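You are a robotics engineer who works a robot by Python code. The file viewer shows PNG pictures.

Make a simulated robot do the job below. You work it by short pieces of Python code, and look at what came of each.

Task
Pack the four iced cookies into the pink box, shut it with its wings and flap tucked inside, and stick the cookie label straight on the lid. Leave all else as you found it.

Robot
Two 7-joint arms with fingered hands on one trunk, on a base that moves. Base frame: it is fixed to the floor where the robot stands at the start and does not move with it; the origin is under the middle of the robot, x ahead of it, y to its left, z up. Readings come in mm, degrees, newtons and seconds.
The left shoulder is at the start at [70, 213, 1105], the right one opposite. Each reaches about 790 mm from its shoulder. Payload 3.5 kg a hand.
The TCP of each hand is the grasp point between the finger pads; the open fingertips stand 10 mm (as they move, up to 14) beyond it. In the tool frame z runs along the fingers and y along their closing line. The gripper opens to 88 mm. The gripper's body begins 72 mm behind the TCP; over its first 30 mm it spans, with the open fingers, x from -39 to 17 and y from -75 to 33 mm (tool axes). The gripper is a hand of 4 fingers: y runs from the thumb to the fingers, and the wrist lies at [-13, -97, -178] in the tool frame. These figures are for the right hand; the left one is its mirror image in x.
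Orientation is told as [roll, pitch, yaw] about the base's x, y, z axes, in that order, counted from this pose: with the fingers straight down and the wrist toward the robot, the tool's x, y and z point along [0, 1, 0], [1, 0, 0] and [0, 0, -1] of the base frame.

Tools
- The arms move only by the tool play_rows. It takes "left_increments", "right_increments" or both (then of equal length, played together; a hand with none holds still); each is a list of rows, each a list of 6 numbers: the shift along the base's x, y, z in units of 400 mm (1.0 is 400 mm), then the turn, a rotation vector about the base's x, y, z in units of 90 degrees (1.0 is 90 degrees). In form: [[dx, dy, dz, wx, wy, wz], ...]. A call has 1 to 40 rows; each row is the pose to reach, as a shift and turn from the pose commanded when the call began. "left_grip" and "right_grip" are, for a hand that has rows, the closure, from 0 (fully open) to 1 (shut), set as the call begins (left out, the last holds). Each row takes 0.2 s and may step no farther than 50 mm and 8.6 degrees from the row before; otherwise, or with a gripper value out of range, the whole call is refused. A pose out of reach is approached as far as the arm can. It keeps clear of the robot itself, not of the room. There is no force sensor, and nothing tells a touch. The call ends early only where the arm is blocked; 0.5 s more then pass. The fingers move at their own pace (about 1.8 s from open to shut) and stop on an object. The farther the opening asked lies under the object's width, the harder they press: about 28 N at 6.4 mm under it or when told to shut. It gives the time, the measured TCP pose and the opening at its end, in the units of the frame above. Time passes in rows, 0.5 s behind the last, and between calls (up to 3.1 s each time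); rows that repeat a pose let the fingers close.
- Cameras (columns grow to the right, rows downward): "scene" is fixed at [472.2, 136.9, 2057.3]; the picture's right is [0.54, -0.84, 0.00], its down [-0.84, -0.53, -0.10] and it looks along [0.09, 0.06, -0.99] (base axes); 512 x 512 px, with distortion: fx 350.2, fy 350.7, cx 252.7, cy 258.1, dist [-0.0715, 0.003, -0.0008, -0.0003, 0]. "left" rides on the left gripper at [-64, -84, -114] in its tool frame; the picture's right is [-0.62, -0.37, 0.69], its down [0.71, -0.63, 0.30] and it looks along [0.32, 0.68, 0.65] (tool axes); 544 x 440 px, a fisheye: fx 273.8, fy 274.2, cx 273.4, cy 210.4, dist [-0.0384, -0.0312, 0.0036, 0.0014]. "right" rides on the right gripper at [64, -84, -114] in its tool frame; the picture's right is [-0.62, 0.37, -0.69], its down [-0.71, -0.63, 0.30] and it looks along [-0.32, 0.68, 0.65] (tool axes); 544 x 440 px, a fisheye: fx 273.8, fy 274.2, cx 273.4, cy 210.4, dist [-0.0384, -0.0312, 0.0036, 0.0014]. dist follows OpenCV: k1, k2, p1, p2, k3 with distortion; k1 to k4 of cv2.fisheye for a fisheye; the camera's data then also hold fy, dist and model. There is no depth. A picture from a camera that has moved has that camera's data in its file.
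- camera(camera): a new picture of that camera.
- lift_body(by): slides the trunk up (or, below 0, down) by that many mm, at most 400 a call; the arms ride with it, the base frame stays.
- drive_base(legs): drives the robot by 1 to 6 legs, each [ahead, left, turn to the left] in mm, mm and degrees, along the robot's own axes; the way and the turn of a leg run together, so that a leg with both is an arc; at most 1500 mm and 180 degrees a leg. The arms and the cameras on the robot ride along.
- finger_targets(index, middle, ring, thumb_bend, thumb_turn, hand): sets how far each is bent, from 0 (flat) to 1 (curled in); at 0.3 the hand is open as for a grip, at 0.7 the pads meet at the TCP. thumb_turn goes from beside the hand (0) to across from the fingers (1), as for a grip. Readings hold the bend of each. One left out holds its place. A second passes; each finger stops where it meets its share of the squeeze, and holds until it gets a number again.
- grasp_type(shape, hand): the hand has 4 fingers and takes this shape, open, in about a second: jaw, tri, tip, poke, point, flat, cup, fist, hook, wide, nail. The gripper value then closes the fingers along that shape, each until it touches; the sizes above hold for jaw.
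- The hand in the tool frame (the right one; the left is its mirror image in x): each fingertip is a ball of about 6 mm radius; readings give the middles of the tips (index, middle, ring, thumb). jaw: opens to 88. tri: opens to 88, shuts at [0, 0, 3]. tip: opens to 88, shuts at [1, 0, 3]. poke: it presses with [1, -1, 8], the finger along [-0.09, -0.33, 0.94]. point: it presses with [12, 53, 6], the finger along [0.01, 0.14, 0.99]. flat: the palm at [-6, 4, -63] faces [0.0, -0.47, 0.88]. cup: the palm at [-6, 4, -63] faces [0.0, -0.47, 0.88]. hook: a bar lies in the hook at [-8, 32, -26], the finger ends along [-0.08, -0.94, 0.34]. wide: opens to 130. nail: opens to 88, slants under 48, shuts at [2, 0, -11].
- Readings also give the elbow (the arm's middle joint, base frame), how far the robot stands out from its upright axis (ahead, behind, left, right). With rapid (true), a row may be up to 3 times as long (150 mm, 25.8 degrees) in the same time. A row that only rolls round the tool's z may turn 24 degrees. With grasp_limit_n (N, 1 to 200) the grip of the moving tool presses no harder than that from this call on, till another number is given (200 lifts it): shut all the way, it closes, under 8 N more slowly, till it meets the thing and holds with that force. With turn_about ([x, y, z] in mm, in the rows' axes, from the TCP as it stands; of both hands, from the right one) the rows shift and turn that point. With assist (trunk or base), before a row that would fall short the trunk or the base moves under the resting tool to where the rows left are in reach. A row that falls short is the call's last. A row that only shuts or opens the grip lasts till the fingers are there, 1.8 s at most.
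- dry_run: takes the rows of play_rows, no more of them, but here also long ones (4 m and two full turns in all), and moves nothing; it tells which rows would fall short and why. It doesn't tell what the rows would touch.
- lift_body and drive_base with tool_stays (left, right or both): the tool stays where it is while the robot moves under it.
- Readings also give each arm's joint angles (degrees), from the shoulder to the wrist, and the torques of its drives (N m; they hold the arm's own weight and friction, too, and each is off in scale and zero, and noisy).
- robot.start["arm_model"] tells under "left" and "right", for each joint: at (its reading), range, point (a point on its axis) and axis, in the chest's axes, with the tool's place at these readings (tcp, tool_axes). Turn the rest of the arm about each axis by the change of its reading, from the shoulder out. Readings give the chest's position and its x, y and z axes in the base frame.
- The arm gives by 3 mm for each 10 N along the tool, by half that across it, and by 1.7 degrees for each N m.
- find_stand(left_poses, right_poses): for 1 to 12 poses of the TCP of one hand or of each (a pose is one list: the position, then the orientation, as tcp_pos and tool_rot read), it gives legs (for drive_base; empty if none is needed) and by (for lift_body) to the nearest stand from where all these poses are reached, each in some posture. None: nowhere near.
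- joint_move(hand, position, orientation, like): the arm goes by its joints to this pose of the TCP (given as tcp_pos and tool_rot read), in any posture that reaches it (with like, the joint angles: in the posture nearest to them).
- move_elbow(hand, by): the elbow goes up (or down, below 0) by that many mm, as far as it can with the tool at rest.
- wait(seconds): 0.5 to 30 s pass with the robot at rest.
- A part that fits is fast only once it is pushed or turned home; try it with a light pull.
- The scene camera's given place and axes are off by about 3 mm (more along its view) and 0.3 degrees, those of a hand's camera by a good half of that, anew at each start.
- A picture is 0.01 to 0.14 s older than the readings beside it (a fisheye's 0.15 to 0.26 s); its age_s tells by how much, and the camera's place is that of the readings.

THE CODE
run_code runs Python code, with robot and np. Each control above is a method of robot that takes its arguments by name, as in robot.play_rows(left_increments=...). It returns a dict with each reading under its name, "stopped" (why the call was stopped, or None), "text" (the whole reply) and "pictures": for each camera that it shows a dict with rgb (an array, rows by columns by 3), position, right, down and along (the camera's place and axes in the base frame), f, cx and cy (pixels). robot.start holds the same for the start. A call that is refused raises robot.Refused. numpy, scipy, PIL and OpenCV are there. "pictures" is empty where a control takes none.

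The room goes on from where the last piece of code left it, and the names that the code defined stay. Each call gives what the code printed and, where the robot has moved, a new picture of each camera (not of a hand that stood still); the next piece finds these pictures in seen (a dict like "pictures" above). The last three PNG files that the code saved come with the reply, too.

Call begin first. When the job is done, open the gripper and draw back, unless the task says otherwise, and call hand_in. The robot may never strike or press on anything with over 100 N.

Request:
begin()

```text
The code runs in /workdir/runs/start0.
clock: 0.0
left_tcp_pos: [542.1, 155.1, 1124.4]
left_tool_rot: [0.1, 0.1, 0.0]
left_gripper_width: 87.8
left_shape: jaw
left_bend: [0.3, 0.3, 0.3, 0.3, 0.97]
left_fingertips: [[-5.3, 48.9, 1.8], [8.6, 50.5, 2.9], [23.8, 49.7, 0.6], [-0.6, -49.7, 1.0]]
left_joint angles: [160.5, 15.7, 33.0, 97.7, 40.2, -26.3, -12.7]
left_joint torques: [10.91, 0.16, 1.62, -4.48, -0.22, 0.49, 0.14]
left_elbow: [189.1, 280.5, 1364.5]
right_tcp_pos: [421.6, -274.8, 1054.7]
right_tool_rot: [0.0, 0.1, 0.0]
right_gripper_width: 87.5
right_shape: jaw
right_bend: [0.3, 0.3, 0.3, 0.3, 0.97]
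right_fingertips: [[4.8, 49.4, 2.0], [-8.8, 50.3, 3.1], [-22.6, 49.8, 0.2], [-0.6, -50.1, 1.2]]
right_joint angles: [169.9, -19.7, -40.3, 131.2, -41.6, -12.1, -8.7]
right_joint torques: [4.19, -0.07, -1.35, -3.42, -0.2, 0.44, 0.04]
right_elbow: [144.4, -131.0, 1380.2]
trunk travel left (down, up): [-668.0, 172.0]
robot x, y, heading: [2.9, -0.8, -0.0]
stands out: [604.0, 265.0, 348.0, 329.0]
chest position: [3.1, 0.9, 1103.5]
chest axes: [[1.0, 0.0, -0.0024], [0.0, 1.0, -0.0001], [0.0024, 0.0001, 1.0]]
at 0 s; pictures: scene, right, left
```

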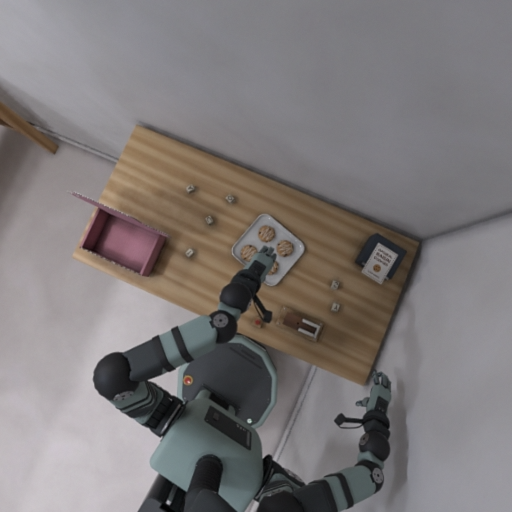

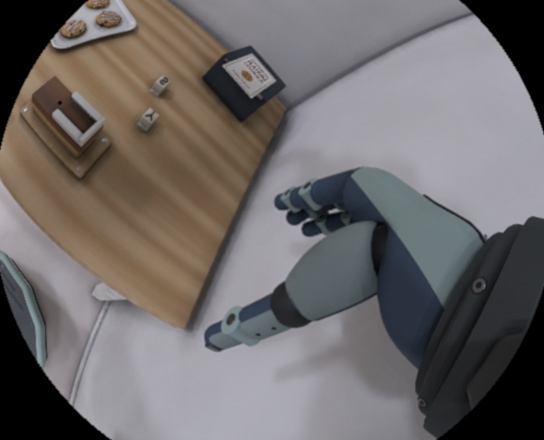

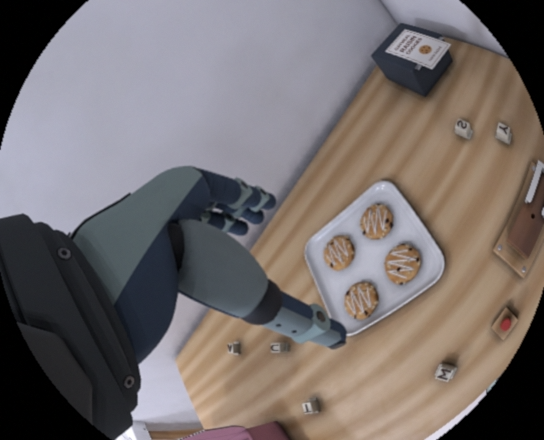

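```python
import numpy as np, cv2, json
from PIL import Image
st=robot.start
print(st.keys())
for k,v in st['pictures'].items():
    print(k,{a:(b if a!='rgb' else b.shape) for a,b in v.items()})
print(st['arm_model'])
print(st['text'])
def save(img,name,crop=None,s=3):
    if crop is not None:
        x0,y0,x1,y1=crop; img=img[y0:y1,x0:x1]
    im=cv2.resize(np.ascontiguousarray(img),None,fx=s,fy=s,interpolation=cv2.INTER_CUBIC)
    Image.fromarray(im).save(name)
save(st['pictures']['scene']['rgb'],'a.png',(50,110,440,400),3)
save(st['pictures']['left']['rgb'],'b.png',None,2)
save(st['pictures']['right']['rgb'],'c.png',None,2)
```

```text
dict_keys(['stopped', 'text', 'clock', 'left_tcp_pos', 'left_tool_rot', 'left_gripper_width', 'left_shape', 'left_bend', 'left_fingertips', 'left_joint angles', 'left_joint torques', 'left_elbow', 'right_tcp_pos', 'right_tool_rot', 'right_gripper_width', 'right_shape', 'right_bend', 'right_fingertips', 'right_joint angles', 'right_joint torques', 'right_elbow', 'trunk travel left (down, up)', 'robot x, y, heading', 'stands out', 'chest position', 'chest axes', 'pictures', 'arm_model'])
scene {'position': array([ 472.2,  136.9, 2057.3]), 'right': array([ 0.5357, -0.8444,  0.    ]), 'down': array([-0.8399, -0.5328, -0.1034]), 'along': array([ 0.0873,  0.0554, -0.9946]), 'f': 350.2, 'cx': 252.7, 'cy': 258.1, 'fy': 350.7, 'dist': array([-0.0715,  0.003 , -0.0008, -0.0003,  0.    ]), 'model': 'radial', 'age_s': 0.047, 'rgb': (512, 512, 3)}
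right {'position': array([ 338. , -211.5, 1168.5]), 'right': array([ 0.3688, -0.6192,  0.6932]), 'down': array([-0.63  , -0.7149, -0.3035]), 'along': array([ 0.6834, -0.3247, -0.6538]), 'f': 273.8, 'cx': 273.4, 'cy': 210.4, 'fy': 274.2, 'dist': array([-0.0384, -0.0312,  0.0036,  0.0014]), 'model': 'fisheye', 'age_s': 0.202, 'rgb': (440, 544, 3)}
left {'position': array([ 455.4,   90.7, 1239.4]), 'right': array([-0.3696, -0.6201, -0.692 ]), 'down': array([-0.6319,  0.7138, -0.3021]), 'along': array([ 0.6813,  0.3255, -0.6556]), 'f': 273.8, 'cx': 273.4, 'cy': 210.4, 'fy': 274.2, 'dist': array([-0.0384, -0.0312,  0.0036,  0.0014]), 'model': 'fisheye', 'age_s': 0.234, 'rgb': (440, 544, 3)}
{'left': {'at': [160.5, 15.68, 32.96, 97.69, 40.22, -26.26, -12.74], 'range': [[-66.0, 170.0], [-23.0, 147.0], [-147.0, 147.0], [2.0, 144.0], [-84.0, 84.0], [-115.0, 115.0], [-172.0, 172.0]], 'point': [[67.3, 145.3, 0.3], [67.3, 212.8, 0.3], [95.6, 236.7, 80.8], [185.8, 277.4, 264.4], [373.3, 160.0, 232.3], [437.4, 167.1, 199.5], [470.6, 167.1, 155.7]], 'axis': [[0.0, -1.0, -0.0001], [-0.9434, 0.0, 0.3316], [-0.3192, -0.2701, -0.9084], [0.4381, 0.8079, -0.3942], [0.4288, 0.1976, 0.8815], [0.1755, -0.9754, 0.1332], [-0.605, -0.0001, 0.7962]], 'slides': [False, False, False, False, False, False, False], 'tcp': [535.0, 154.5, 22.1], 'tool_axes': [[0.0, 1.0, 0.0002], [1.0, 0.0, 0.004], [0.004, 0.0002, -1.0]]}, 'right': {'at': [169.88, -19.69, -40.32, 131.25, -41.62, -12.11, -8.73], 'range': [[-66.0, 170.0], [-23.0, 147.0], [-147.0, 147.0], [2.0, 144.0], [-84.0, 84.0], [-115.0, 115.0], [-172.0, 172.0]], 'point': [[67.3, -145.5, 0.3], [67.3, -213.0, 0.3], [81.8, -183.2, 82.4], [138.3, -131.2, 276.3], [264.4, -286.2, 176.3], [319.1, -288.5, 129.1], [352.4, -288.5, 85.3]], 'axis': [[0.0, -1.0, -0.0001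], [0.9849, 0.0, -0.1733], [0.1632, 0.3368, 0.9273], [0.5928, 0.7178, -0.3651], [-0.6426, 0.1484, -0.7517], [-0.1207, -0.9884, -0.092], [0.6049, 0.0002, -0.7963]], 'slides': [False, False, False, False, False, False, False], 'tcp': [416.7, -275.9, -48.3], 'tool_axes': [[-0.0002, 1.0, 0.0001], [1.0, 0.0002, 0.0039], [0.0039, 0.0001, -1.0]]}}
clock: 0.0
left_tcp_pos: [542.1, 155.1, 1124.4]
left_tool_rot: [0.1, 0.1, 0.0]
left_gripper_width: 87.8
left_shape: jaw
left_bend: [0.3, 0.3, 0.3, 0.3, 0.97]
left_fingertips: [[-5.3, 48.9, 1.8], [8.6, 50.5, 2.9], [23.8, 49.7, 0.6], [-0.6, -49.7, 1.0]]
left_joint angles: [160.5, 15.7, 33.0, 97.7, 40.2, -26.3, -12.7]
left_joint torques: [10.91, 0.16, 1.62, -4.48, -0.22, 0.49, 0.14]
left_elbow: [189.1, 280.5, 1364.5]
right_tcp_pos: [421.6, -274.8, 1054.7]
right_tool_rot: [0.0, 0.1, 0.0]
right_gripper_width: 87.5
right_shape: jaw
right_bend: [0.3, 0.3, 0.3, 0.3, 0.97]
right_fingertips: [[4.8, 49.4, 2.0], [-8.8, 50.3, 3.1], [-22.6, 49.8, 0.2], [-0.6, -50.1, 1.2]]
right_joint angles: [169.9, -19.7, -40.3, 131.2, -41.6, -12.1, -8.7]
right_joint torques: [4.19, -0.07, -1.35, -3.42, -0.2, 0.44, 0.04]
right_elbow: [144.4, -131.0, 1380.2]
trunk travel left (down, up): [-668.0, 172.0]
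robot x, y, heading: [2.9, -0.8, -0.0]
stands out: [604.0, 265.0, 348.0, 329.0]
chest position: [3.1, 0.9, 1103.5]
chest axes: [[1.0, 0.0, -0.0024], [0.0, 1.0, -0.0001], [0.0024, 0.0001, 1.0]]
at 0 s; pictures: a.png, b.png, c.png
```

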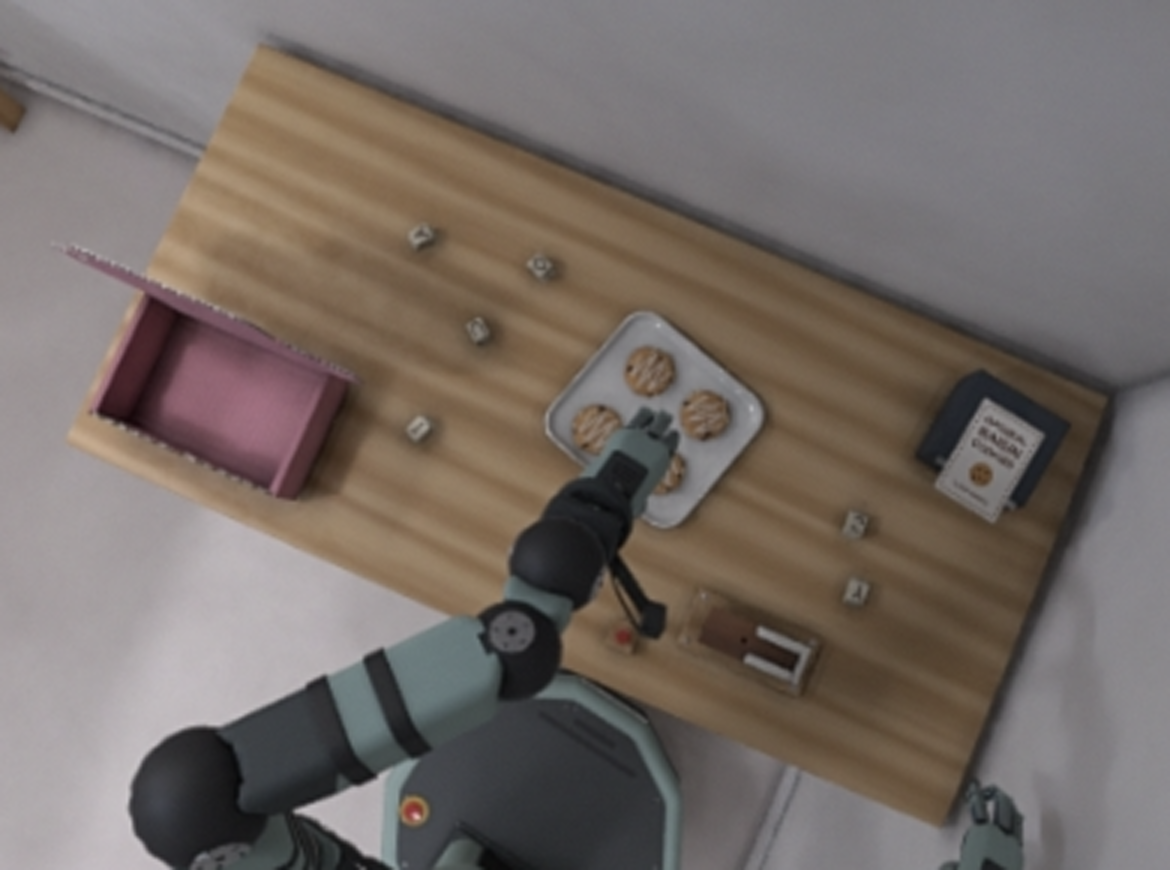

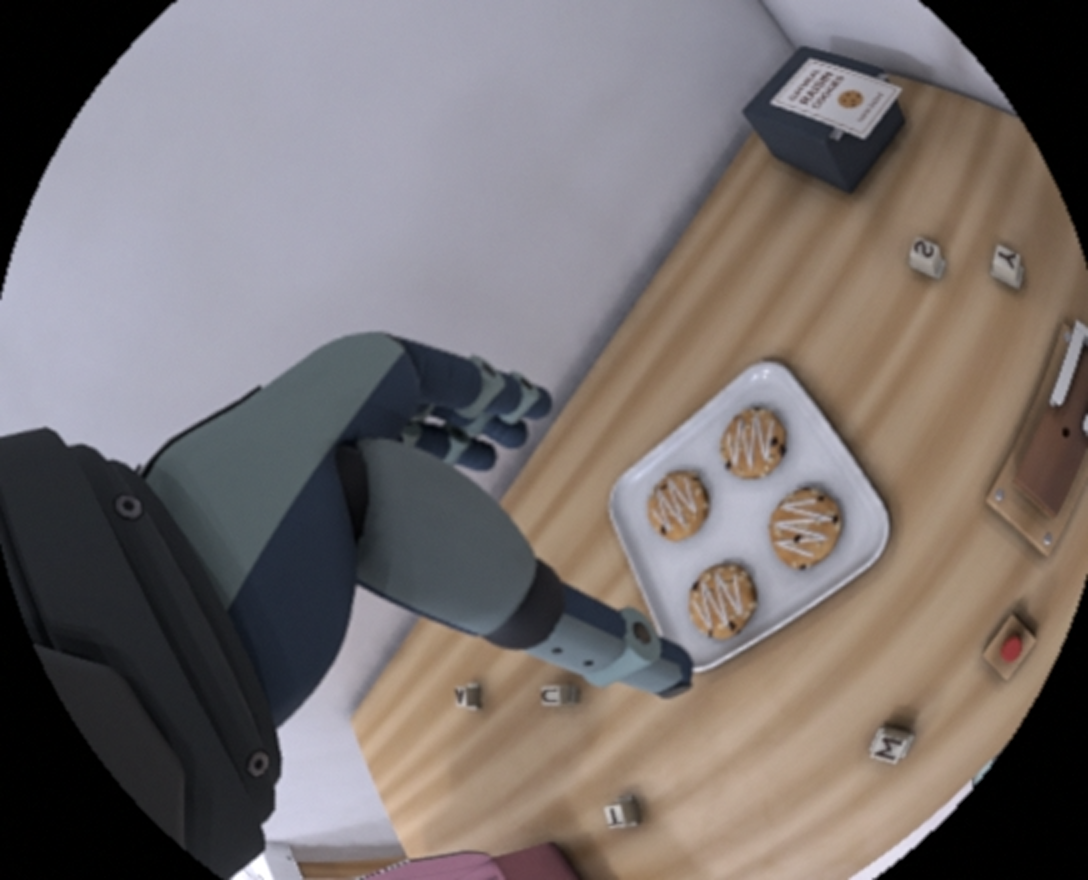

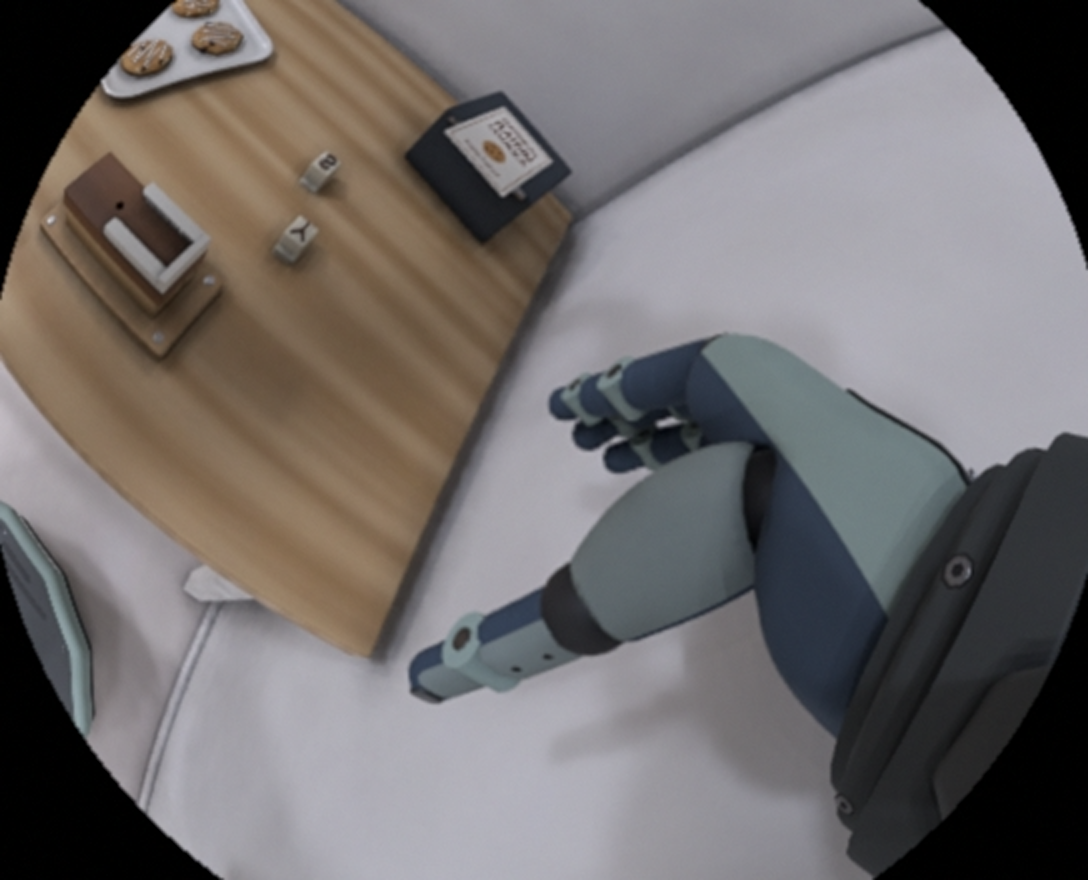

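```python
from scipy.spatial.transform import Rotation as Rot
np.set_printoptions(precision=1,suppress=True,linewidth=160)
def Kof(p): return np.array([[p['f'],0,p['cx']],[0,p['fy'],p['cy']],[0,0,1.]])
def Rof(p): return np.array([p['right'],p['down'],p['along']]).T
def rays(p,uv):
    uv=np.asarray(uv,float).reshape(-1,2)
    if p['model']=='fisheye':
        x=(uv[:,0]-p['cx'])/p['f']; y=(uv[:,1]-p['cy'])/p['fy']
        td=np.hypot(x,y); t=td.copy(); k=p['dist']
        for i in range(20):
            f=t*(1+k[0]*t**2+k[1]*t**4+k[2]*t**6+k[3]*t**8)-td
            df=1+3*k[0]*t**2+5*k[1]*t**4+7*k[2]*t**6+9*k[3]*t**8
            t=t-f/df
        s=np.sin(t)/np.maximum(td,1e-9)
        d=np.stack([x*s,y*s,np.cos(t)],1)
    else:
        n=cv2.undistortPoints(uv.reshape(-1,1,2),Kof(p),np.array(p['dist'])).reshape(-1,2)
        d=np.c_[n,np.ones(len(n))]; d/=np.linalg.norm(d,axis=1)[:,None]
    return d@Rof(p).T
def proj(p,X):
    X=np.asarray(X,float).reshape(-1,3)
    c=(X-p['position'])@Rof(p)
    k=p['dist']
    if p['model']=='fisheye':
        r=np.hypot(c[:,0],c[:,1]); t=np.arctan2(r,c[:,2])
        td=t*(1+k[0]*t**2+k[1]*t**4+k[2]*t**6+k[3]*t**8)
        s=td/np.maximum(r,1e-9)
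        uv=np.stack([p['f']*c[:,0]*s+p['cx'],p['fy']*c[:,1]*s+p['cy']],1)
        uv[t>1.35]=-1e4
        return uv
    x=c[:,0]/c[:,2]; y=c[:,1]/c[:,2]; r2=x*x+y*y
    g=1+k[0]*r2+k[1]*r2**2+k[4]*r2**3
    xd=x*g+2*k[2]*x*y+k[3]*(r2+2*x*x); yd=y*g+k[2]*(r2+2*y*y)+2*k[3]*x*y
    return np.stack([p['f']*xd+p['cx'],p['fy']*yd+p['cy']],1)
def onz(p,uv,z):
    d=rays(p,uv); t=(z-p['position'][2])/d[:,2]
    return p['position']+d*t[:,None]
def tri(obs):
    A=np.zeros((3,3));b=np.zeros(3);L=[]
    for p,uv in obs:
        d=rays(p,uv)[0]; M=np.eye(3)-np.outer(d,d); A+=M;b+=M@p['position'];L.append((M,p['position']))
    X=np.linalg.solve(A,b)
    return X,np.array([np.linalg.norm(M@(X-o)) for M,o in L])
P0=st['pictures']
def S(u,v): return ((u+.5)/3-.5+50,(v+.5)/3-.5+110)
def H(u,v,s=2): return ((u+.5)/s-.5,(v+.5)/s-.5)
print('cookie far',tri([(P0['scene'],S(650,370)),(P0['left'],H(678,505))]))
print('cookie R',tri([(P0['scene'],S(705,414)),(P0['left'],H(754,442)),(P0['right'],H(217,37))]))
print('cookie L',tri([(P0['scene'],S(597,429)),(P0['left'],H(723,600))]))
print('cookie near',tri([(P0['left'],H(806,527)),(P0['right'],H(146,55))]))
print('table corner NR',tri([(P0['scene'],S(942,825)),(P0['right'],H(371,656))]))
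print('table corner FL',tri([(P0['scene'],S(261,44)),(P0['left'],H(352,715))]))
print('table corner FR',tri([(P0['scene'],S(1108,397)),(P0['right'],H(573,222))]))
print('label cookie',tri([(P0['scene'],S(981,474)),(P0['left'],H(850,98)),(P0['right'],H(494,151))]))
print('red',tri([(P0['scene'],S(624,637)),(P0['left'],H(1012,647))]))
```

```text
cookie far (array([675. , 213.9, 853.3]), array([3.9, 3.9]))
cookie R (array([663.8, 132.3, 858.8]), array([4.1, 3.3, 1.3]))
cookie L (array([583.4, 227.3, 856.2]), array([3.1, 3.1]))
cookie near (array([578.8, 143.4, 861.5]), array([1.1, 1.1]))
table corner NR (array([ 414.6, -349.4,  841.9]), array([0.4, 0.4]))
table corner FL (array([763.5, 829.7, 849.8]), array([3.1, 3.1]))
table corner FR (array([ 943.4, -264. ,  845.8]), array([0.4, 0.4]))
label cookie (array([ 761.3, -156. ,  927. ]), array([2.9, 1.8, 1.6]))
red (array([409.6,  79.2, 952. ]), array([1.7, 1.7]))
at 0 s; pictures: none, as the robot has not moved
```

```python
def ortho(p,z,x0,x1,y0,y1,res=1.0,grid=50,name=None,frame=None):
    # picture: up=+x, left=+y ; frame=(origin xy, yaw deg)
    xs=np.arange(x1,x0,-res); ys=np.arange(y1,y0,-res)
    XX,YY=np.meshgrid(xs,ys,indexing='ij')
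    if frame is not None:
        o,a=frame; a=np.radians(a)
        XX,YY=o[0]+XX*np.cos(a)-YY*np.sin(a),o[1]+XX*np.sin(a)+YY*np.cos(a)
    X=np.stack([XX.ravel(),YY.ravel(),np.full(XX.size,z)],1)
    uv=proj(p,X).astype(np.float32)
    im=cv2.remap(p['rgb'],uv[:,0].reshape(XX.shape),uv[:,1].reshape(XX.shape),cv2.INTER_CUBIC)
    im=im.copy()
    if grid:
        ov=im.copy()
        for gx in np.arange(np.ceil(x0/grid)*grid,x1,grid):
            r=int(round((x1-gx)/res)); cv2.line(ov,(0,r),(im.shape[1],r),(0,255,255),1); cv2.putText(im,'%d'%gx,(2,r-2),0,0.4,(255,255,0),1);cv2.putText(ov,'%d'%gx,(2,r-2),0,0.4,(255,255,0),1)
        for gy in np.arange(np.ceil(y0/grid)*grid,y1,grid):
            c=int(round((y1-gy)/res)); cv2.line(ov,(c,0),(c,im.shape[0]),(0,255,255),1); cv2.putText(im,'%d'%gy,(c+2,12),0,0.4,(255,255,0),1);cv2.putText(ov,'%d'%gy,(c+2,12),0,0.4,(255,255,0),1)
        im=cv2.addWeighted(im,0.7,ov,0.3,0)
    if name: Image.fromarray(im).save(name)
    return im
ortho(P0['scene'],845,150,1000,-450,950,1.0,100,'a.png')
save(P0['scene']['rgb'],'b.png',(60,180,190,290),8)
```

```text
at 0 s; pictures: a.png, b.png
```

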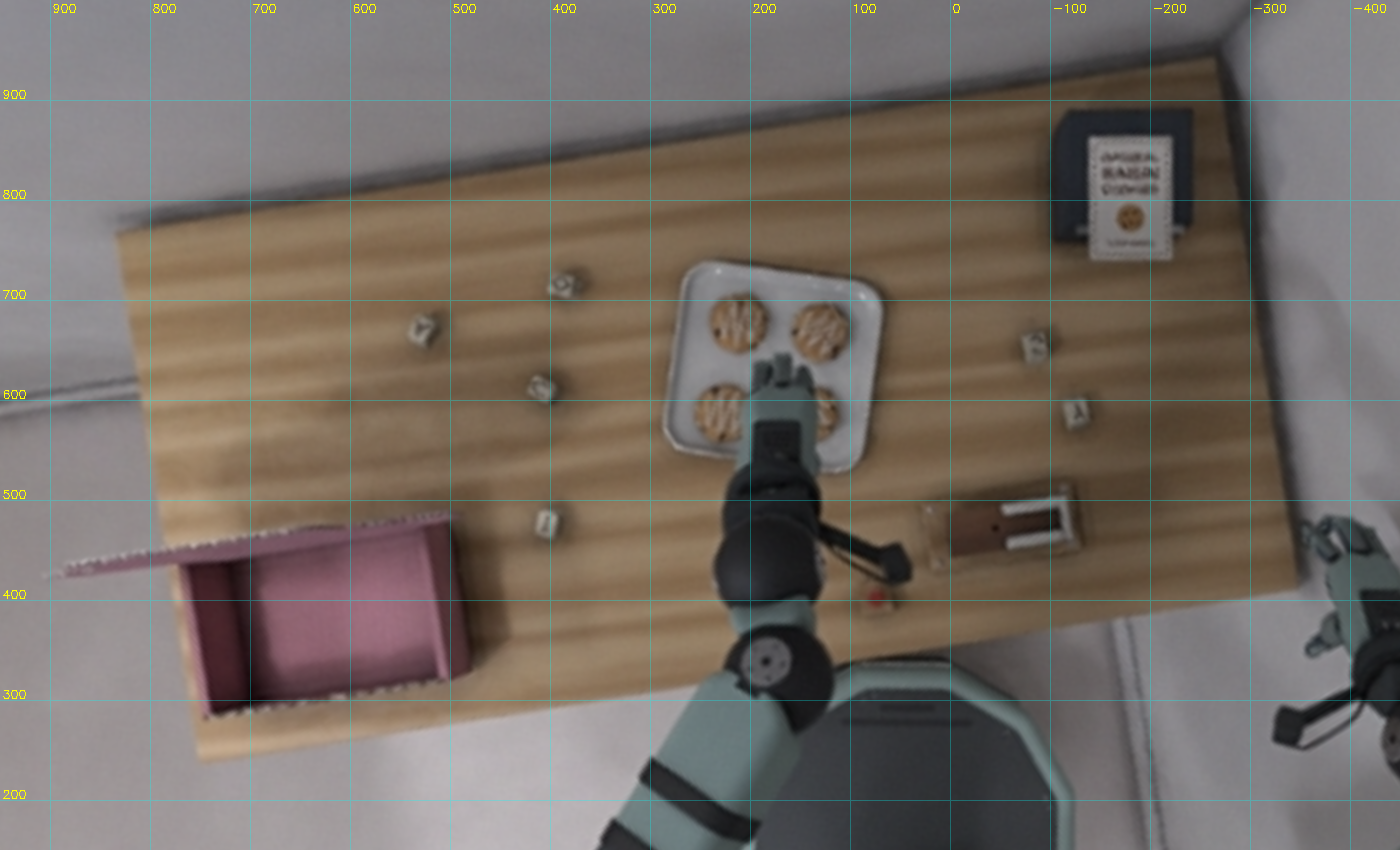

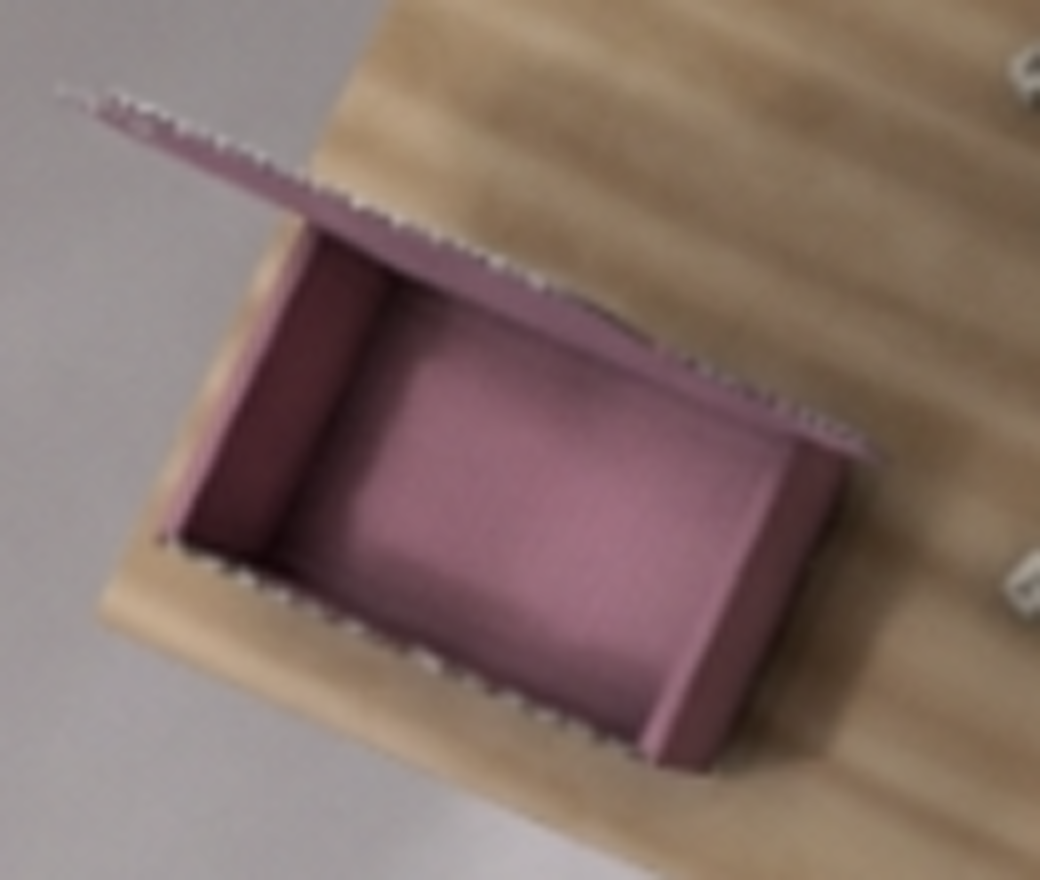

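```python
R0=np.array([[0,1,0],[1,0,0],[0,0,-1.]]).T
def RPY(r): return Rot.from_euler('xyz',r,degrees=True).as_matrix()@R0
def toRPY(R): return Rot.from_matrix(R@R0.T).as_euler('xyz',degrees=True)
def rv(v): return Rot.from_rotvec(np.radians(np.array(v,float))).as_matrix()
last=dict(st)
CMD={}
def meas(h): return np.array(last[h+'_tcp_pos'],float),RPY(last[h+'_tool_rot'])
def sync(h=None):
    for k in ([h] if h else ['left','right']): CMD[k]=meas(k)
sync()
def upd(r):
    for k,v in r.items():
        if k!='pictures': last[k]=v
    if r.get('stopped'): print('STOPPED:',r['stopped'])
    return r
def show(hs=('left','right')):
    for h in hs:
        p,R=meas(h)
        print(h,p,np.array(last[h+'_tool_rot']),'w',last[h+'_gripper_width'],'err',p-CMD[h][0],'elbow',last[h+'_elbow'],'q',last[h+'_joint angles'])
def interp(a,b,t):
    w=Rot.from_matrix(b[1]@a[1].T).as_rotvec()
    return a[0]+(b[0]-a[0])*t, Rot.from_rotvec(w*t).as_matrix()@a[1]
def nsteps(a,b,step,astep):
    return int(max(1,np.ceil(np.linalg.norm(b[0]-a[0])/step),np.ceil(np.degrees(Rot.from_matrix(b[1]@a[1].T).magnitude())/astep)))
def torows(h,poses):
    p0,Rr=CMD[h]
    return [list(map(float,np.r_[(p-p0)/400,Rot.from_matrix(R@Rr.T).as_rotvec()/(np.pi/2)])) for p,R in poses]
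def play(L=None,Rt=None,lg=None,rg=None,**kw):
    n=max(len(L or []),len(Rt or []))
    if L: L=L+[L[-1]]*(n-len(L))
    if Rt: Rt=Rt+[Rt[-1]]*(n-len(Rt))
    for i in range(0,n,40):
        a=dict(kw)
        if L:
            a['left_increments']=torows('left',L[i:i+40])
            if lg is not None: a['left_grip']=float(lg)
        if Rt:
            a['right_increments']=torows('right',Rt[i:i+40])
            if rg is not None: a['right_grip']=float(rg)
        r=upd(robot.play_rows(**a))
        if L: CMD['left']=L[i:i+40][-1]
        if Rt: CMD['right']=Rt[i:i+40][-1]
        if r.get('stopped'):
            print(r['text'][:600])
            if L: sync('left')
            if Rt: sync('right')
            return r
    return r
def pose(h,p=None,R=None,d=None):
    p0,Rr=CMD[h]
    p=p0 if p is None else np.array(p,float)
    if d is not None: p=p+np.array(d,float)
    if R is None: R=Rr
    R=np.array(R,float)
    if R.shape==(3,): R=RPY(R)
    return p,R
def path(h,wps,step=30,astep=7):
    out=[];a=CMD[h]
    for b in wps:
        n=nsteps(a,b,step,astep)
        out+=[interp(a,b,(i+1)/n) for i in range(n)]; a=b
    return out
def mv(h,p=None,R=None,d=None,g=None,step=30,astep=7,**kw):
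    P=path(h,[pose(h,p,R,d)],step,astep)
    return play(L=P,lg=g,**kw) if h=='left' else play(Rt=P,rg=g,**kw)
def mvs(h,P,g=None,**kw):
    return play(L=P,lg=g,**kw) if h=='left' else play(Rt=P,rg=g,**kw)
def dry(h,wps,step=48,astep=8.4):
    P=path(h,wps,step,astep)
    if len(P)>40: P=wps
    r=robot.dry_run(**{h+'_increments':torows(h,P)})
    print(r['text']); return r
def cam(c):
    r=robot.camera(camera=c); return r['pictures'][c]
dry('left',[pose('left',[380,300,1200],[0,0,20]),pose('left',[300,480,1180],[0,0,20])])
```

```text
left hand would fall short: row 4, 5, 6, 7, 8, 9, 10 (row 4: joint 1, 5 at its end (1 is at the shoulder); short by 18.0 mm and 2.0 degrees; another posture of the arm reaches the last pose; with assist the robot looks for a place from which the rows are in reach)
left fingertips at the last pose, as now bent (base frame): [[345.0, 492.0, 1178.0], [341.0, 505.0, 1177.0], [336.0, 518.0, 1180.0], [250.0, 462.0, 1179.0]]
at 0 s; pictures: scene
```

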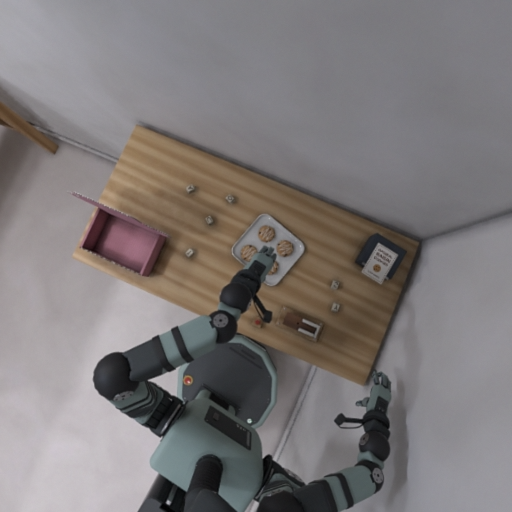

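```python
from scipy.optimize import least_squares
AM=st['arm_model']
def chest(d=None):
    d=d or last
    return np.array(d['chest position'],float),np.array(d['chest axes'],float).T
def fk(h,q,ch=None):
    m=AM[h]; c,C=ch if ch is not None else chest()
    R=np.eye(3);t=np.zeros(3);pts=[];axs=[]
    for i in range(7):
        p=np.array(m['point'][i]);a=np.array(m['axis'][i]);a=a/np.linalg.norm(a)
        pts.append(R@p+t);axs.append(R@a)
        Ri=Rot.from_rotvec(a*np.radians(q[i]-m['at'][i])).as_matrix()
        t=t+R@(p-Ri@p);R=R@Ri
    tcp=R@np.array(m['tcp'])+t; T=R@np.array(m['tool_axes']).T
    return c+C@tcp,C@T,np.array(pts)@C.T+c,np.array(axs)@C.T
def ik(h,p,R,q0,ch=None,it=60,wc=0.0):
    rg=np.array(AM[h]['range']);q=np.clip(np.array(q0,float),rg[:,0]+1,rg[:,1]-1)
    mid=rg.mean(1);half=(rg[:,1]-rg[:,0])/2
    for i in range(it):
        t,T,pts,axs=fk(h,q,ch)
        e=np.r_[(p-t)/300,Rot.from_matrix(R@T.T).as_rotvec()]
        J=np.vstack([np.cross(axs,t-pts).T/300,axs.T])
        Jp=J.T@np.linalg.inv(J@J.T+1e-3*np.eye(6))
        dq=Jp@e
        if wc: 
            u=(q-mid)/half
            dq+=(np.eye(7)-np.linalg.pinv(J)@J)@(-wc*u**5)
        elif np.linalg.norm(e)<1e-4: break
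        s=max(1,np.abs(dq).max()/0.3)
        q=np.clip(q+np.degrees(dq/s),rg[:,0],rg[:,1])
    t,T,pts,axs=fk(h,q,ch)
    err=np.linalg.norm(p-t)+300*Rot.from_matrix(R@T.T).magnitude()
    marg=np.minimum(q-rg[:,0],rg[:,1]-q).min()
    return q,err,marg,pts
def iks(h,p,R,ch=None,n=12,pr=True):
    rs=np.random.RandomState(0);rg=np.array(AM[h]['range']);out=[]
    R=np.array(R,float); R=RPY(R) if R.shape==(3,) else R
    for i in range(n):
        q0=np.array(last[h+'_joint angles']) if i==0 else rs.uniform(rg[:,0]*.7,rg[:,1]*.7)
        q,e,m,pts=ik(h,np.array(p,float),R,q0,ch,it=50,wc=0.25)
        q,e,m,pts=ik(h,np.array(p,float),R,q,ch,it=10)
        if e<2 and not any(np.abs(q-o[0]).max()<15 for o in out): out.append((q,m,pts[3]))
    out.sort(key=lambda o:-o[1])
    if pr:
        for o in out: print('  q',o[0],'margin %.0f'%o[1],'elbow',o[2])
        if not out: print('  none')
    return out
print(fk('left',last['left_joint angles'])[0],fk('right',last['right_joint angles'])[0])
c,C=chest()
for dz in (0,170):
    ch=(c+[0,0,dz],C)
    for p,r in [([300,480,1180],[0,0,20]),([600,180,865],[0,0,0]),([380,590,880],[0,0,9]),([380,590,880],[0,0,50])]:
        print(dz,p,r); iks('left',p,r,ch)
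```

```text
[ 538.   155.  1124.3] [ 420.  -275.  1054.6]
0 [300, 480, 1180] [0, 0, 20]
  q [163.2  -6.5 -92.7 106.6 -70.7 -34.5  -5. ] margin 7 elbow [ 154.7  208.8 1387.9]
0 [600, 180, 865] [0, 0, 0]
  q [120.5  23.6  37.5  93.9  35.2   9.2 -21.5] margin 47 elbow [ 321.1  315.9 1224.7]
  q [112.4  30.9  53.5  92.4  46.3  14.1 -29.9] margin 38 elbow [ 322.2  345.1 1189. ]
  q [127.6  10.6  17.9  95.4  18.    4.5  -9. ] margin 34 elbow [ 318.3  259.4 1259.8]
0 [380, 590, 880] [0, 0, 9]
  q [134.4  35.  -64.2  92.6 -55.2  -1.7 -30.6] margin 29 elbow [ 241.2  404.2 1253.5]
  q [ 90.6 103.8  92.3  92.5  55.9  -1.4 -91.8] margin 28 elbow [  28.2  507.3 1104.3]
  q [147.4  40.3 -57.7  95.1 -39.3  -8.1 -39.3] margin 23 elbow [ 196.1  423.3 1271.6]
  q [  43.5   18.  -111.    97.5    5.1  111.7  121.8] margin 3 elbow [265.4 330.5 913.1]
0 [380, 590, 880] [0, 0, 50]
  q [129.3  17.5 -60.  106.8 -30.4  11.2  13.5] margin 37 elbow [ 291.5  326.1 1266.3]
  q [ 95.9  98.3  89.7 101.7  71.5  28.6 -42.7] margin 12 elbow [  56.6  510.  1102. ]
  q [  37.2   17.4 -111.   103.3   62.3  104.9 -149. ] margin 10 elbow [244.2 327.5 892. ]
  q [  15.1   29.1 -142.5  106.4  -35.5  101.7  156.7] margin 4 elbow [157.4 372.4 868.7]
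170 [300, 480, 1180] [0, 0, 20]
  q [148.7   2.6 -88.6 130.5 -64.1  -7.4 -30.8] margin 13 elbow [ 223.3  255.8 1524.2]
  q [ 55.4 129.6 139.9 130.7  60.1  -8.  -49.1] margin 7 elbow [ -60.1  453.  1390.6]
170 [600, 180, 865] [0, 0, 0]
  q [ 88.7  25.6  49.6  77.4  27.4  23.  -38.4] margin 49 elbow [ 345.6  321.3 1248.4]
  q [ 95.7  17.5  32.2  78.2  20.   18.7 -24.8] margin 40 elbow [ 357.6  287.7 1277.6]
  q [100.2   6.8  14.8  78.9  10.5  15.7  -9.9] margin 30 elbow [ 364.7  241.3 1298.2]
170 [380, 590, 880] [0, 0, 9]
  q [ 95.5  93.   44.7  82.2  13.3  -3.7 -87.1] margin 54 elbow [  77.4  509.5 1253.7]
  q [122.6  66.3 -22.9  81.3 -24.3  -1.3 -55.4] margin 47 elbow [ 175.9  488.5 1309.5]
  q [106.7  51.6 -34.5  78.  -45.1   8.2 -36.3] margin 39 elbow [ 240.8  455.  1299.9]
  q [ 37.1  10.3 -96.4  82.6   2.8  87.5 106.4] margin 28 elbow [ 245.   294.4 1047.9]
170 [380, 590, 880] [0, 0, 50]
  q [ 98.7  88.8  44.3  91.9  28.3  29.5 -44.1] margin 52 elbow [  99.6  508.4 1257.2]
  q [114.8  88.1  27.4  92.   27.8  29.2 -43.3] margin 52 elbow [ 102.   508.3 1260. ]
  q [ 99.2  25.  -43.3  92.4 -23.7  27.3  26.2] margin 48 elbow [ 329.7  356.2 1294.5]
  q [123.2  58.9 -15.   93.2   6.   22.9 -13.1] margin 47 elbow [ 208.   470.3 1330.2]
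  q [ 55.6   1.5 -91.6  89.6 -46.2  51.2  81.3] margin 24 elbow [ 313.6  250.2 1107.9]
  q [  -4.3   28.3 -136.1   90.6   39.3   63.9 -126.6] margin 11 elbow [  72.5  371.1 1022.3]
at 0 s; pictures: none, as the robot has not moved
```

```python
upd(robot.lift_body(by=150))
r=upd(robot.drive_base(legs=[[-40,80,0],[0,0,9.2],[0,330,0]]))
print(r['text']); sync()
```

```text
clock: 5.8
left_tcp_pos: [415.9, 648.0, 1273.0]
left_tool_rot: [-0.2, 0.1, 9.2]
left_gripper_width: 87.8
left_shape: jaw
left_bend: [0.3, 0.3, 0.3, 0.3, 0.97]
left_fingertips: [[-5.3, 48.9, 1.8], [8.6, 50.5, 2.9], [23.8, 49.7, 0.6], [-0.6, -49.7, 1.0]]
left_joint angles: [160.6, 15.3, 33.1, 97.4, 40.3, -26.7, -12.6]
left_joint torques: [10.94, -0.35, 1.84, -4.37, -0.21, 0.49, 0.14]
left_elbow: [50.9, 708.5, 1514.3]
right_tcp_pos: [368.3, 203.4, 1204.9]
right_tool_rot: [-0.2, 0.2, 9.3]
right_gripper_width: 87.5
right_shape: jaw
right_bend: [0.3, 0.3, 0.3, 0.3, 0.97]
right_fingertips: [[4.8, 49.4, 2.0], [-8.8, 50.3, 3.1], [-22.6, 49.8, 0.2], [-0.6, -50.1, 1.2]]
right_joint angles: [170.0, -19.3, -40.4, 131.0, -41.4, -12.5, -8.9]
right_joint torques: [4.12, 0.32, -1.38, -3.41, -0.15, 0.43, 0.06]
right_elbow: [70.6, 295.7, 1529.2]
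trunk travel left (down, up): [-816.0, 24.0]
robot x, y, heading: [-91.9, 406.4, 9.3]
stands out: [604.0, 265.0, 352.0, 326.0]
chest position: [-90.5, 408.6, 1254.0]
chest axes: [[0.9869, 0.1615, -0.0024], [-0.1615, 0.9869, -0.004], [0.0017, 0.0043, 1.0]]
at 6 s; pictures: scene, right, left
```

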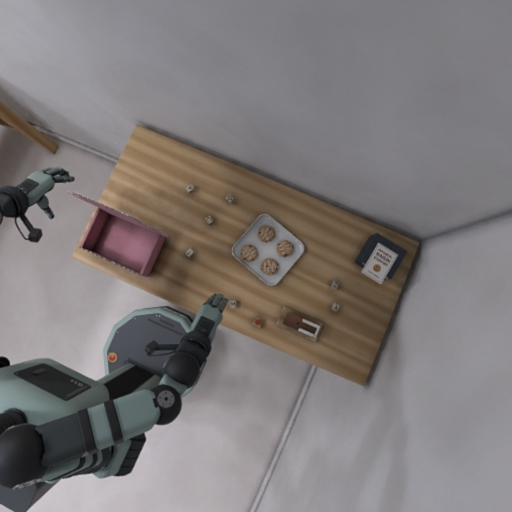

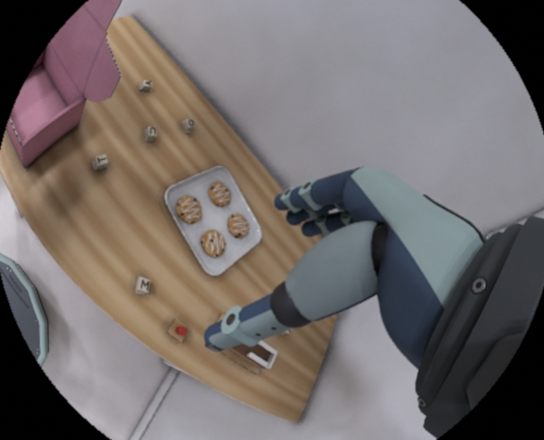

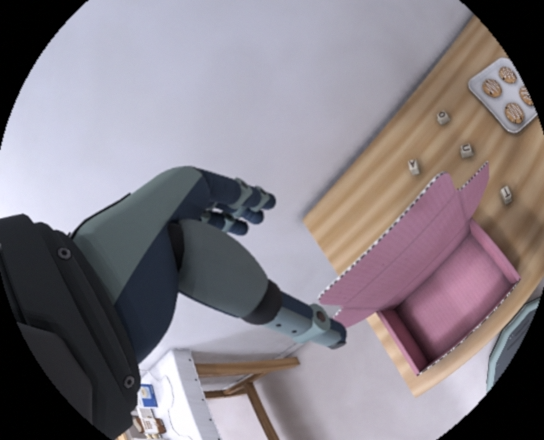

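```python
def virt(p,target,fov=60,size=(1000,800),name=None,up=(0,0,1)):
    a=np.array(target,float)-p['position'];a/=np.linalg.norm(a)
    r=np.cross(a,up);r/=np.linalg.norm(r);d=np.cross(a,r)
    W,Hh=size;f=W/2/np.tan(np.radians(fov/2))
    u,v=np.meshgrid(np.arange(W),np.arange(Hh))
    D=a+((u-W/2)/f)[...,None]*r+((v-Hh/2)/f)[...,None]*d
    uv=proj(p,p['position']+D.reshape(-1,3)*100).astype(np.float32)
    im=cv2.remap(p['rgb'],uv[:,0].reshape(Hh,W),uv[:,1].reshape(Hh,W),cv2.INTER_CUBIC)
    if name: Image.fromarray(im).save(name)
    return dict(rgb=im,position=p['position'],right=r,down=d,along=a,f=f,fy=f,cx=W/2,cy=Hh/2,dist=np.zeros(5),model='radial')
P1=dict(seen)
V1=virt(P1['left'],[420,600,950],70,name='a.png')
for p,r in [([250,620,1150],[0,0,9]),([230,560,1120],[0,-10,9])]:
    print(p,r); iks('left',p,r)
for p,r in [([330,380,1100],[0,0,60]),([300,420,1120],[0,0,70])]:
    print(p,r); iks('right',p,r)
```

```text
[250, 620, 1150] [0, 0, 9]
  none
[230, 560, 1120] [0, -10, 9]
  none
[330, 380, 1100] [0, 0, 60]
  q [119.2  50.3  74.3 130.5  51.2   0.8 -56.7] margin 13 elbow [ 228.7   33.4 1351.3]
  q [140.2  41.8  45.6 131.2  30.1  -1.3 -53.4] margin 13 elbow [ 202.5   57.4 1422.1]
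  q [153.4  25.5  22.3 131.6   5.1  -2.3 -49.1] margin 12 elbow [ 172.7  118.1 1485.7]
[300, 420, 1120] [0, 0, 70]
  q [120.7  43.8  77.6 130.4  49.4  -4.2 -57. ] margin 14 elbow [ 240.4   61.1 1369.1]
  q [144.   34.1  46.1 131.2  23.   -6.5 -52.8] margin 13 elbow [ 198.5   90.7 1451. ]
at 6 s; pictures: a.png
```

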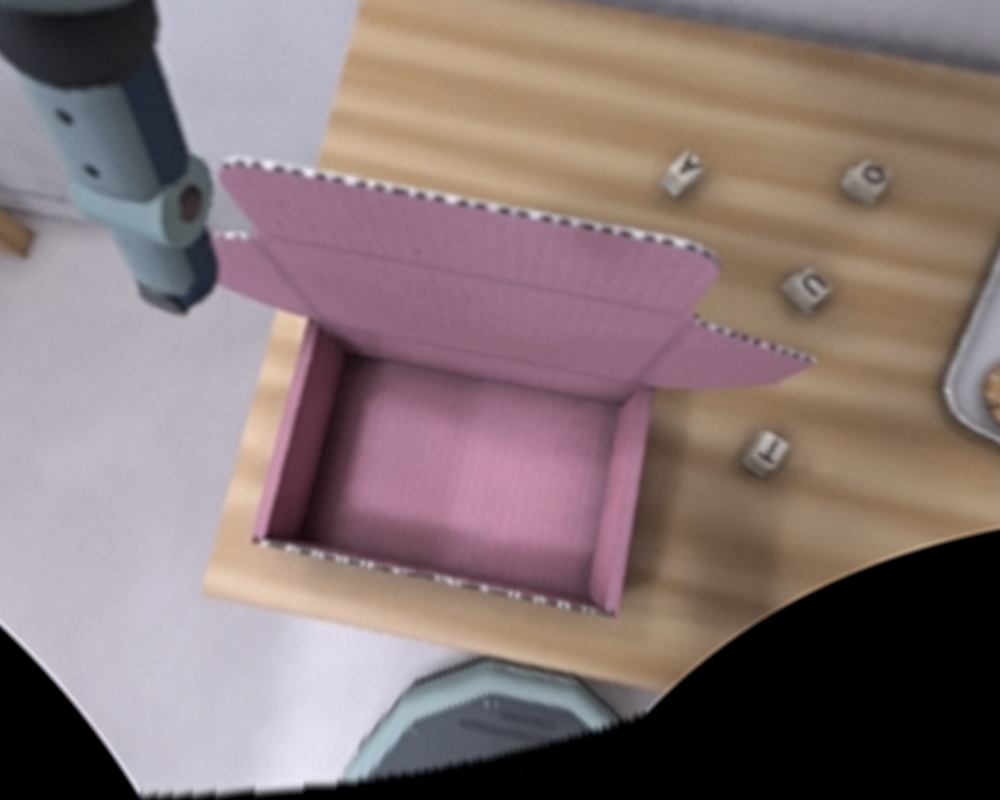

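```python
upd(robot.drive_base(legs=[[-160,0,0]])); sync(); show()
dry('left',[pose('left',[260,700,1090],[0,0,-15])])
dry('right',[pose('right',[260,380,1030],[0,0,65])])
```

```text
left [ 255.6  618.1 1274.7] [0.1 0.  9.2] w 87.8 err [0. 0. 0.] elbow [-110.2, 681.0, 1514.8] q [160.6, 15.6, 32.9, 97.4, 40.2, -26.6, -12.8]
right [ 208.8  174.  1204.5] [0.1 0.  9.1] w 87.5 err [0. 0. 0.] elbow [-93.6, 272.6, 1525.6] q [170.1, -19.6, -40.2, 131.0, -41.5, -12.5, -8.6]
every row is in reach
left fingertips at the last pose, as now bent (base frame): [[306.0, 682.0, 1088.0], [311.0, 696.0, 1087.0], [314.0, 709.0, 1090.0], [212.0, 713.0, 1089.0]]
every row is in reach
right fingertips at the last pose, as now bent (base frame): [[275.0, 427.0, 1028.0], [288.0, 422.0, 1027.0], [301.0, 416.0, 1030.0], [238.0, 335.0, 1029.0]]
at 8 s; pictures: scene, right, left
```

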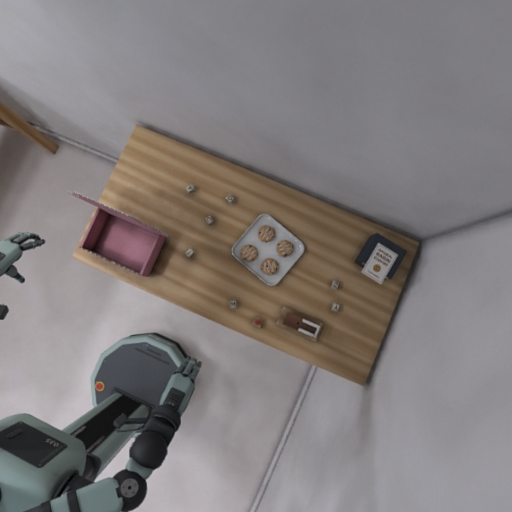

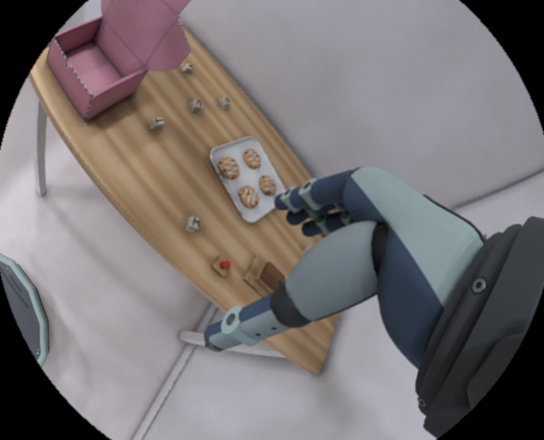

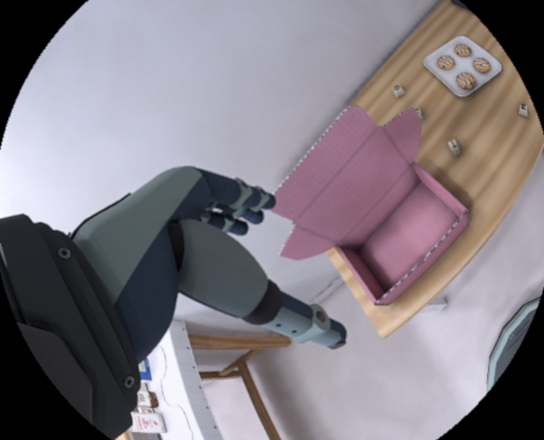

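```python
P2=dict(seen)
play(L=path('left',[pose('left',[230,720,1060],[0,0,0])]),Rt=path('right',[pose('right',[270,400,1000],[0,0,50])]))
show()
P3={c:cam(c) for c in ('left','right','scene')}
V3l=virt(P3['left'],[420,600,970],70,name='a.png')
V3r=virt(P3['right'],[420,600,970],70,name='b.png')
```

```text
left [ 229.8  718.7 1059.2] [-0.3  0.2  0.1] w 87.8 err [-0.2 -1.3 -0.8] elbow [-77.8, 792.9, 1430.9] q [143.6, 36.3, 16.4, 113.3, 21.0, 4.7, -34.9]
right [272.1 399.4 999.1] [-0.3  0.2 50.1] w 87.5 err [ 2.1 -0.6 -0.9] elbow [73.4, 265.3, 1427.0] q [132.6, -9.9, 1.2, 106.7, -23.9, 7.7, -27.3]
at 11 s; pictures: scene, right, left, a.png, b.png
```

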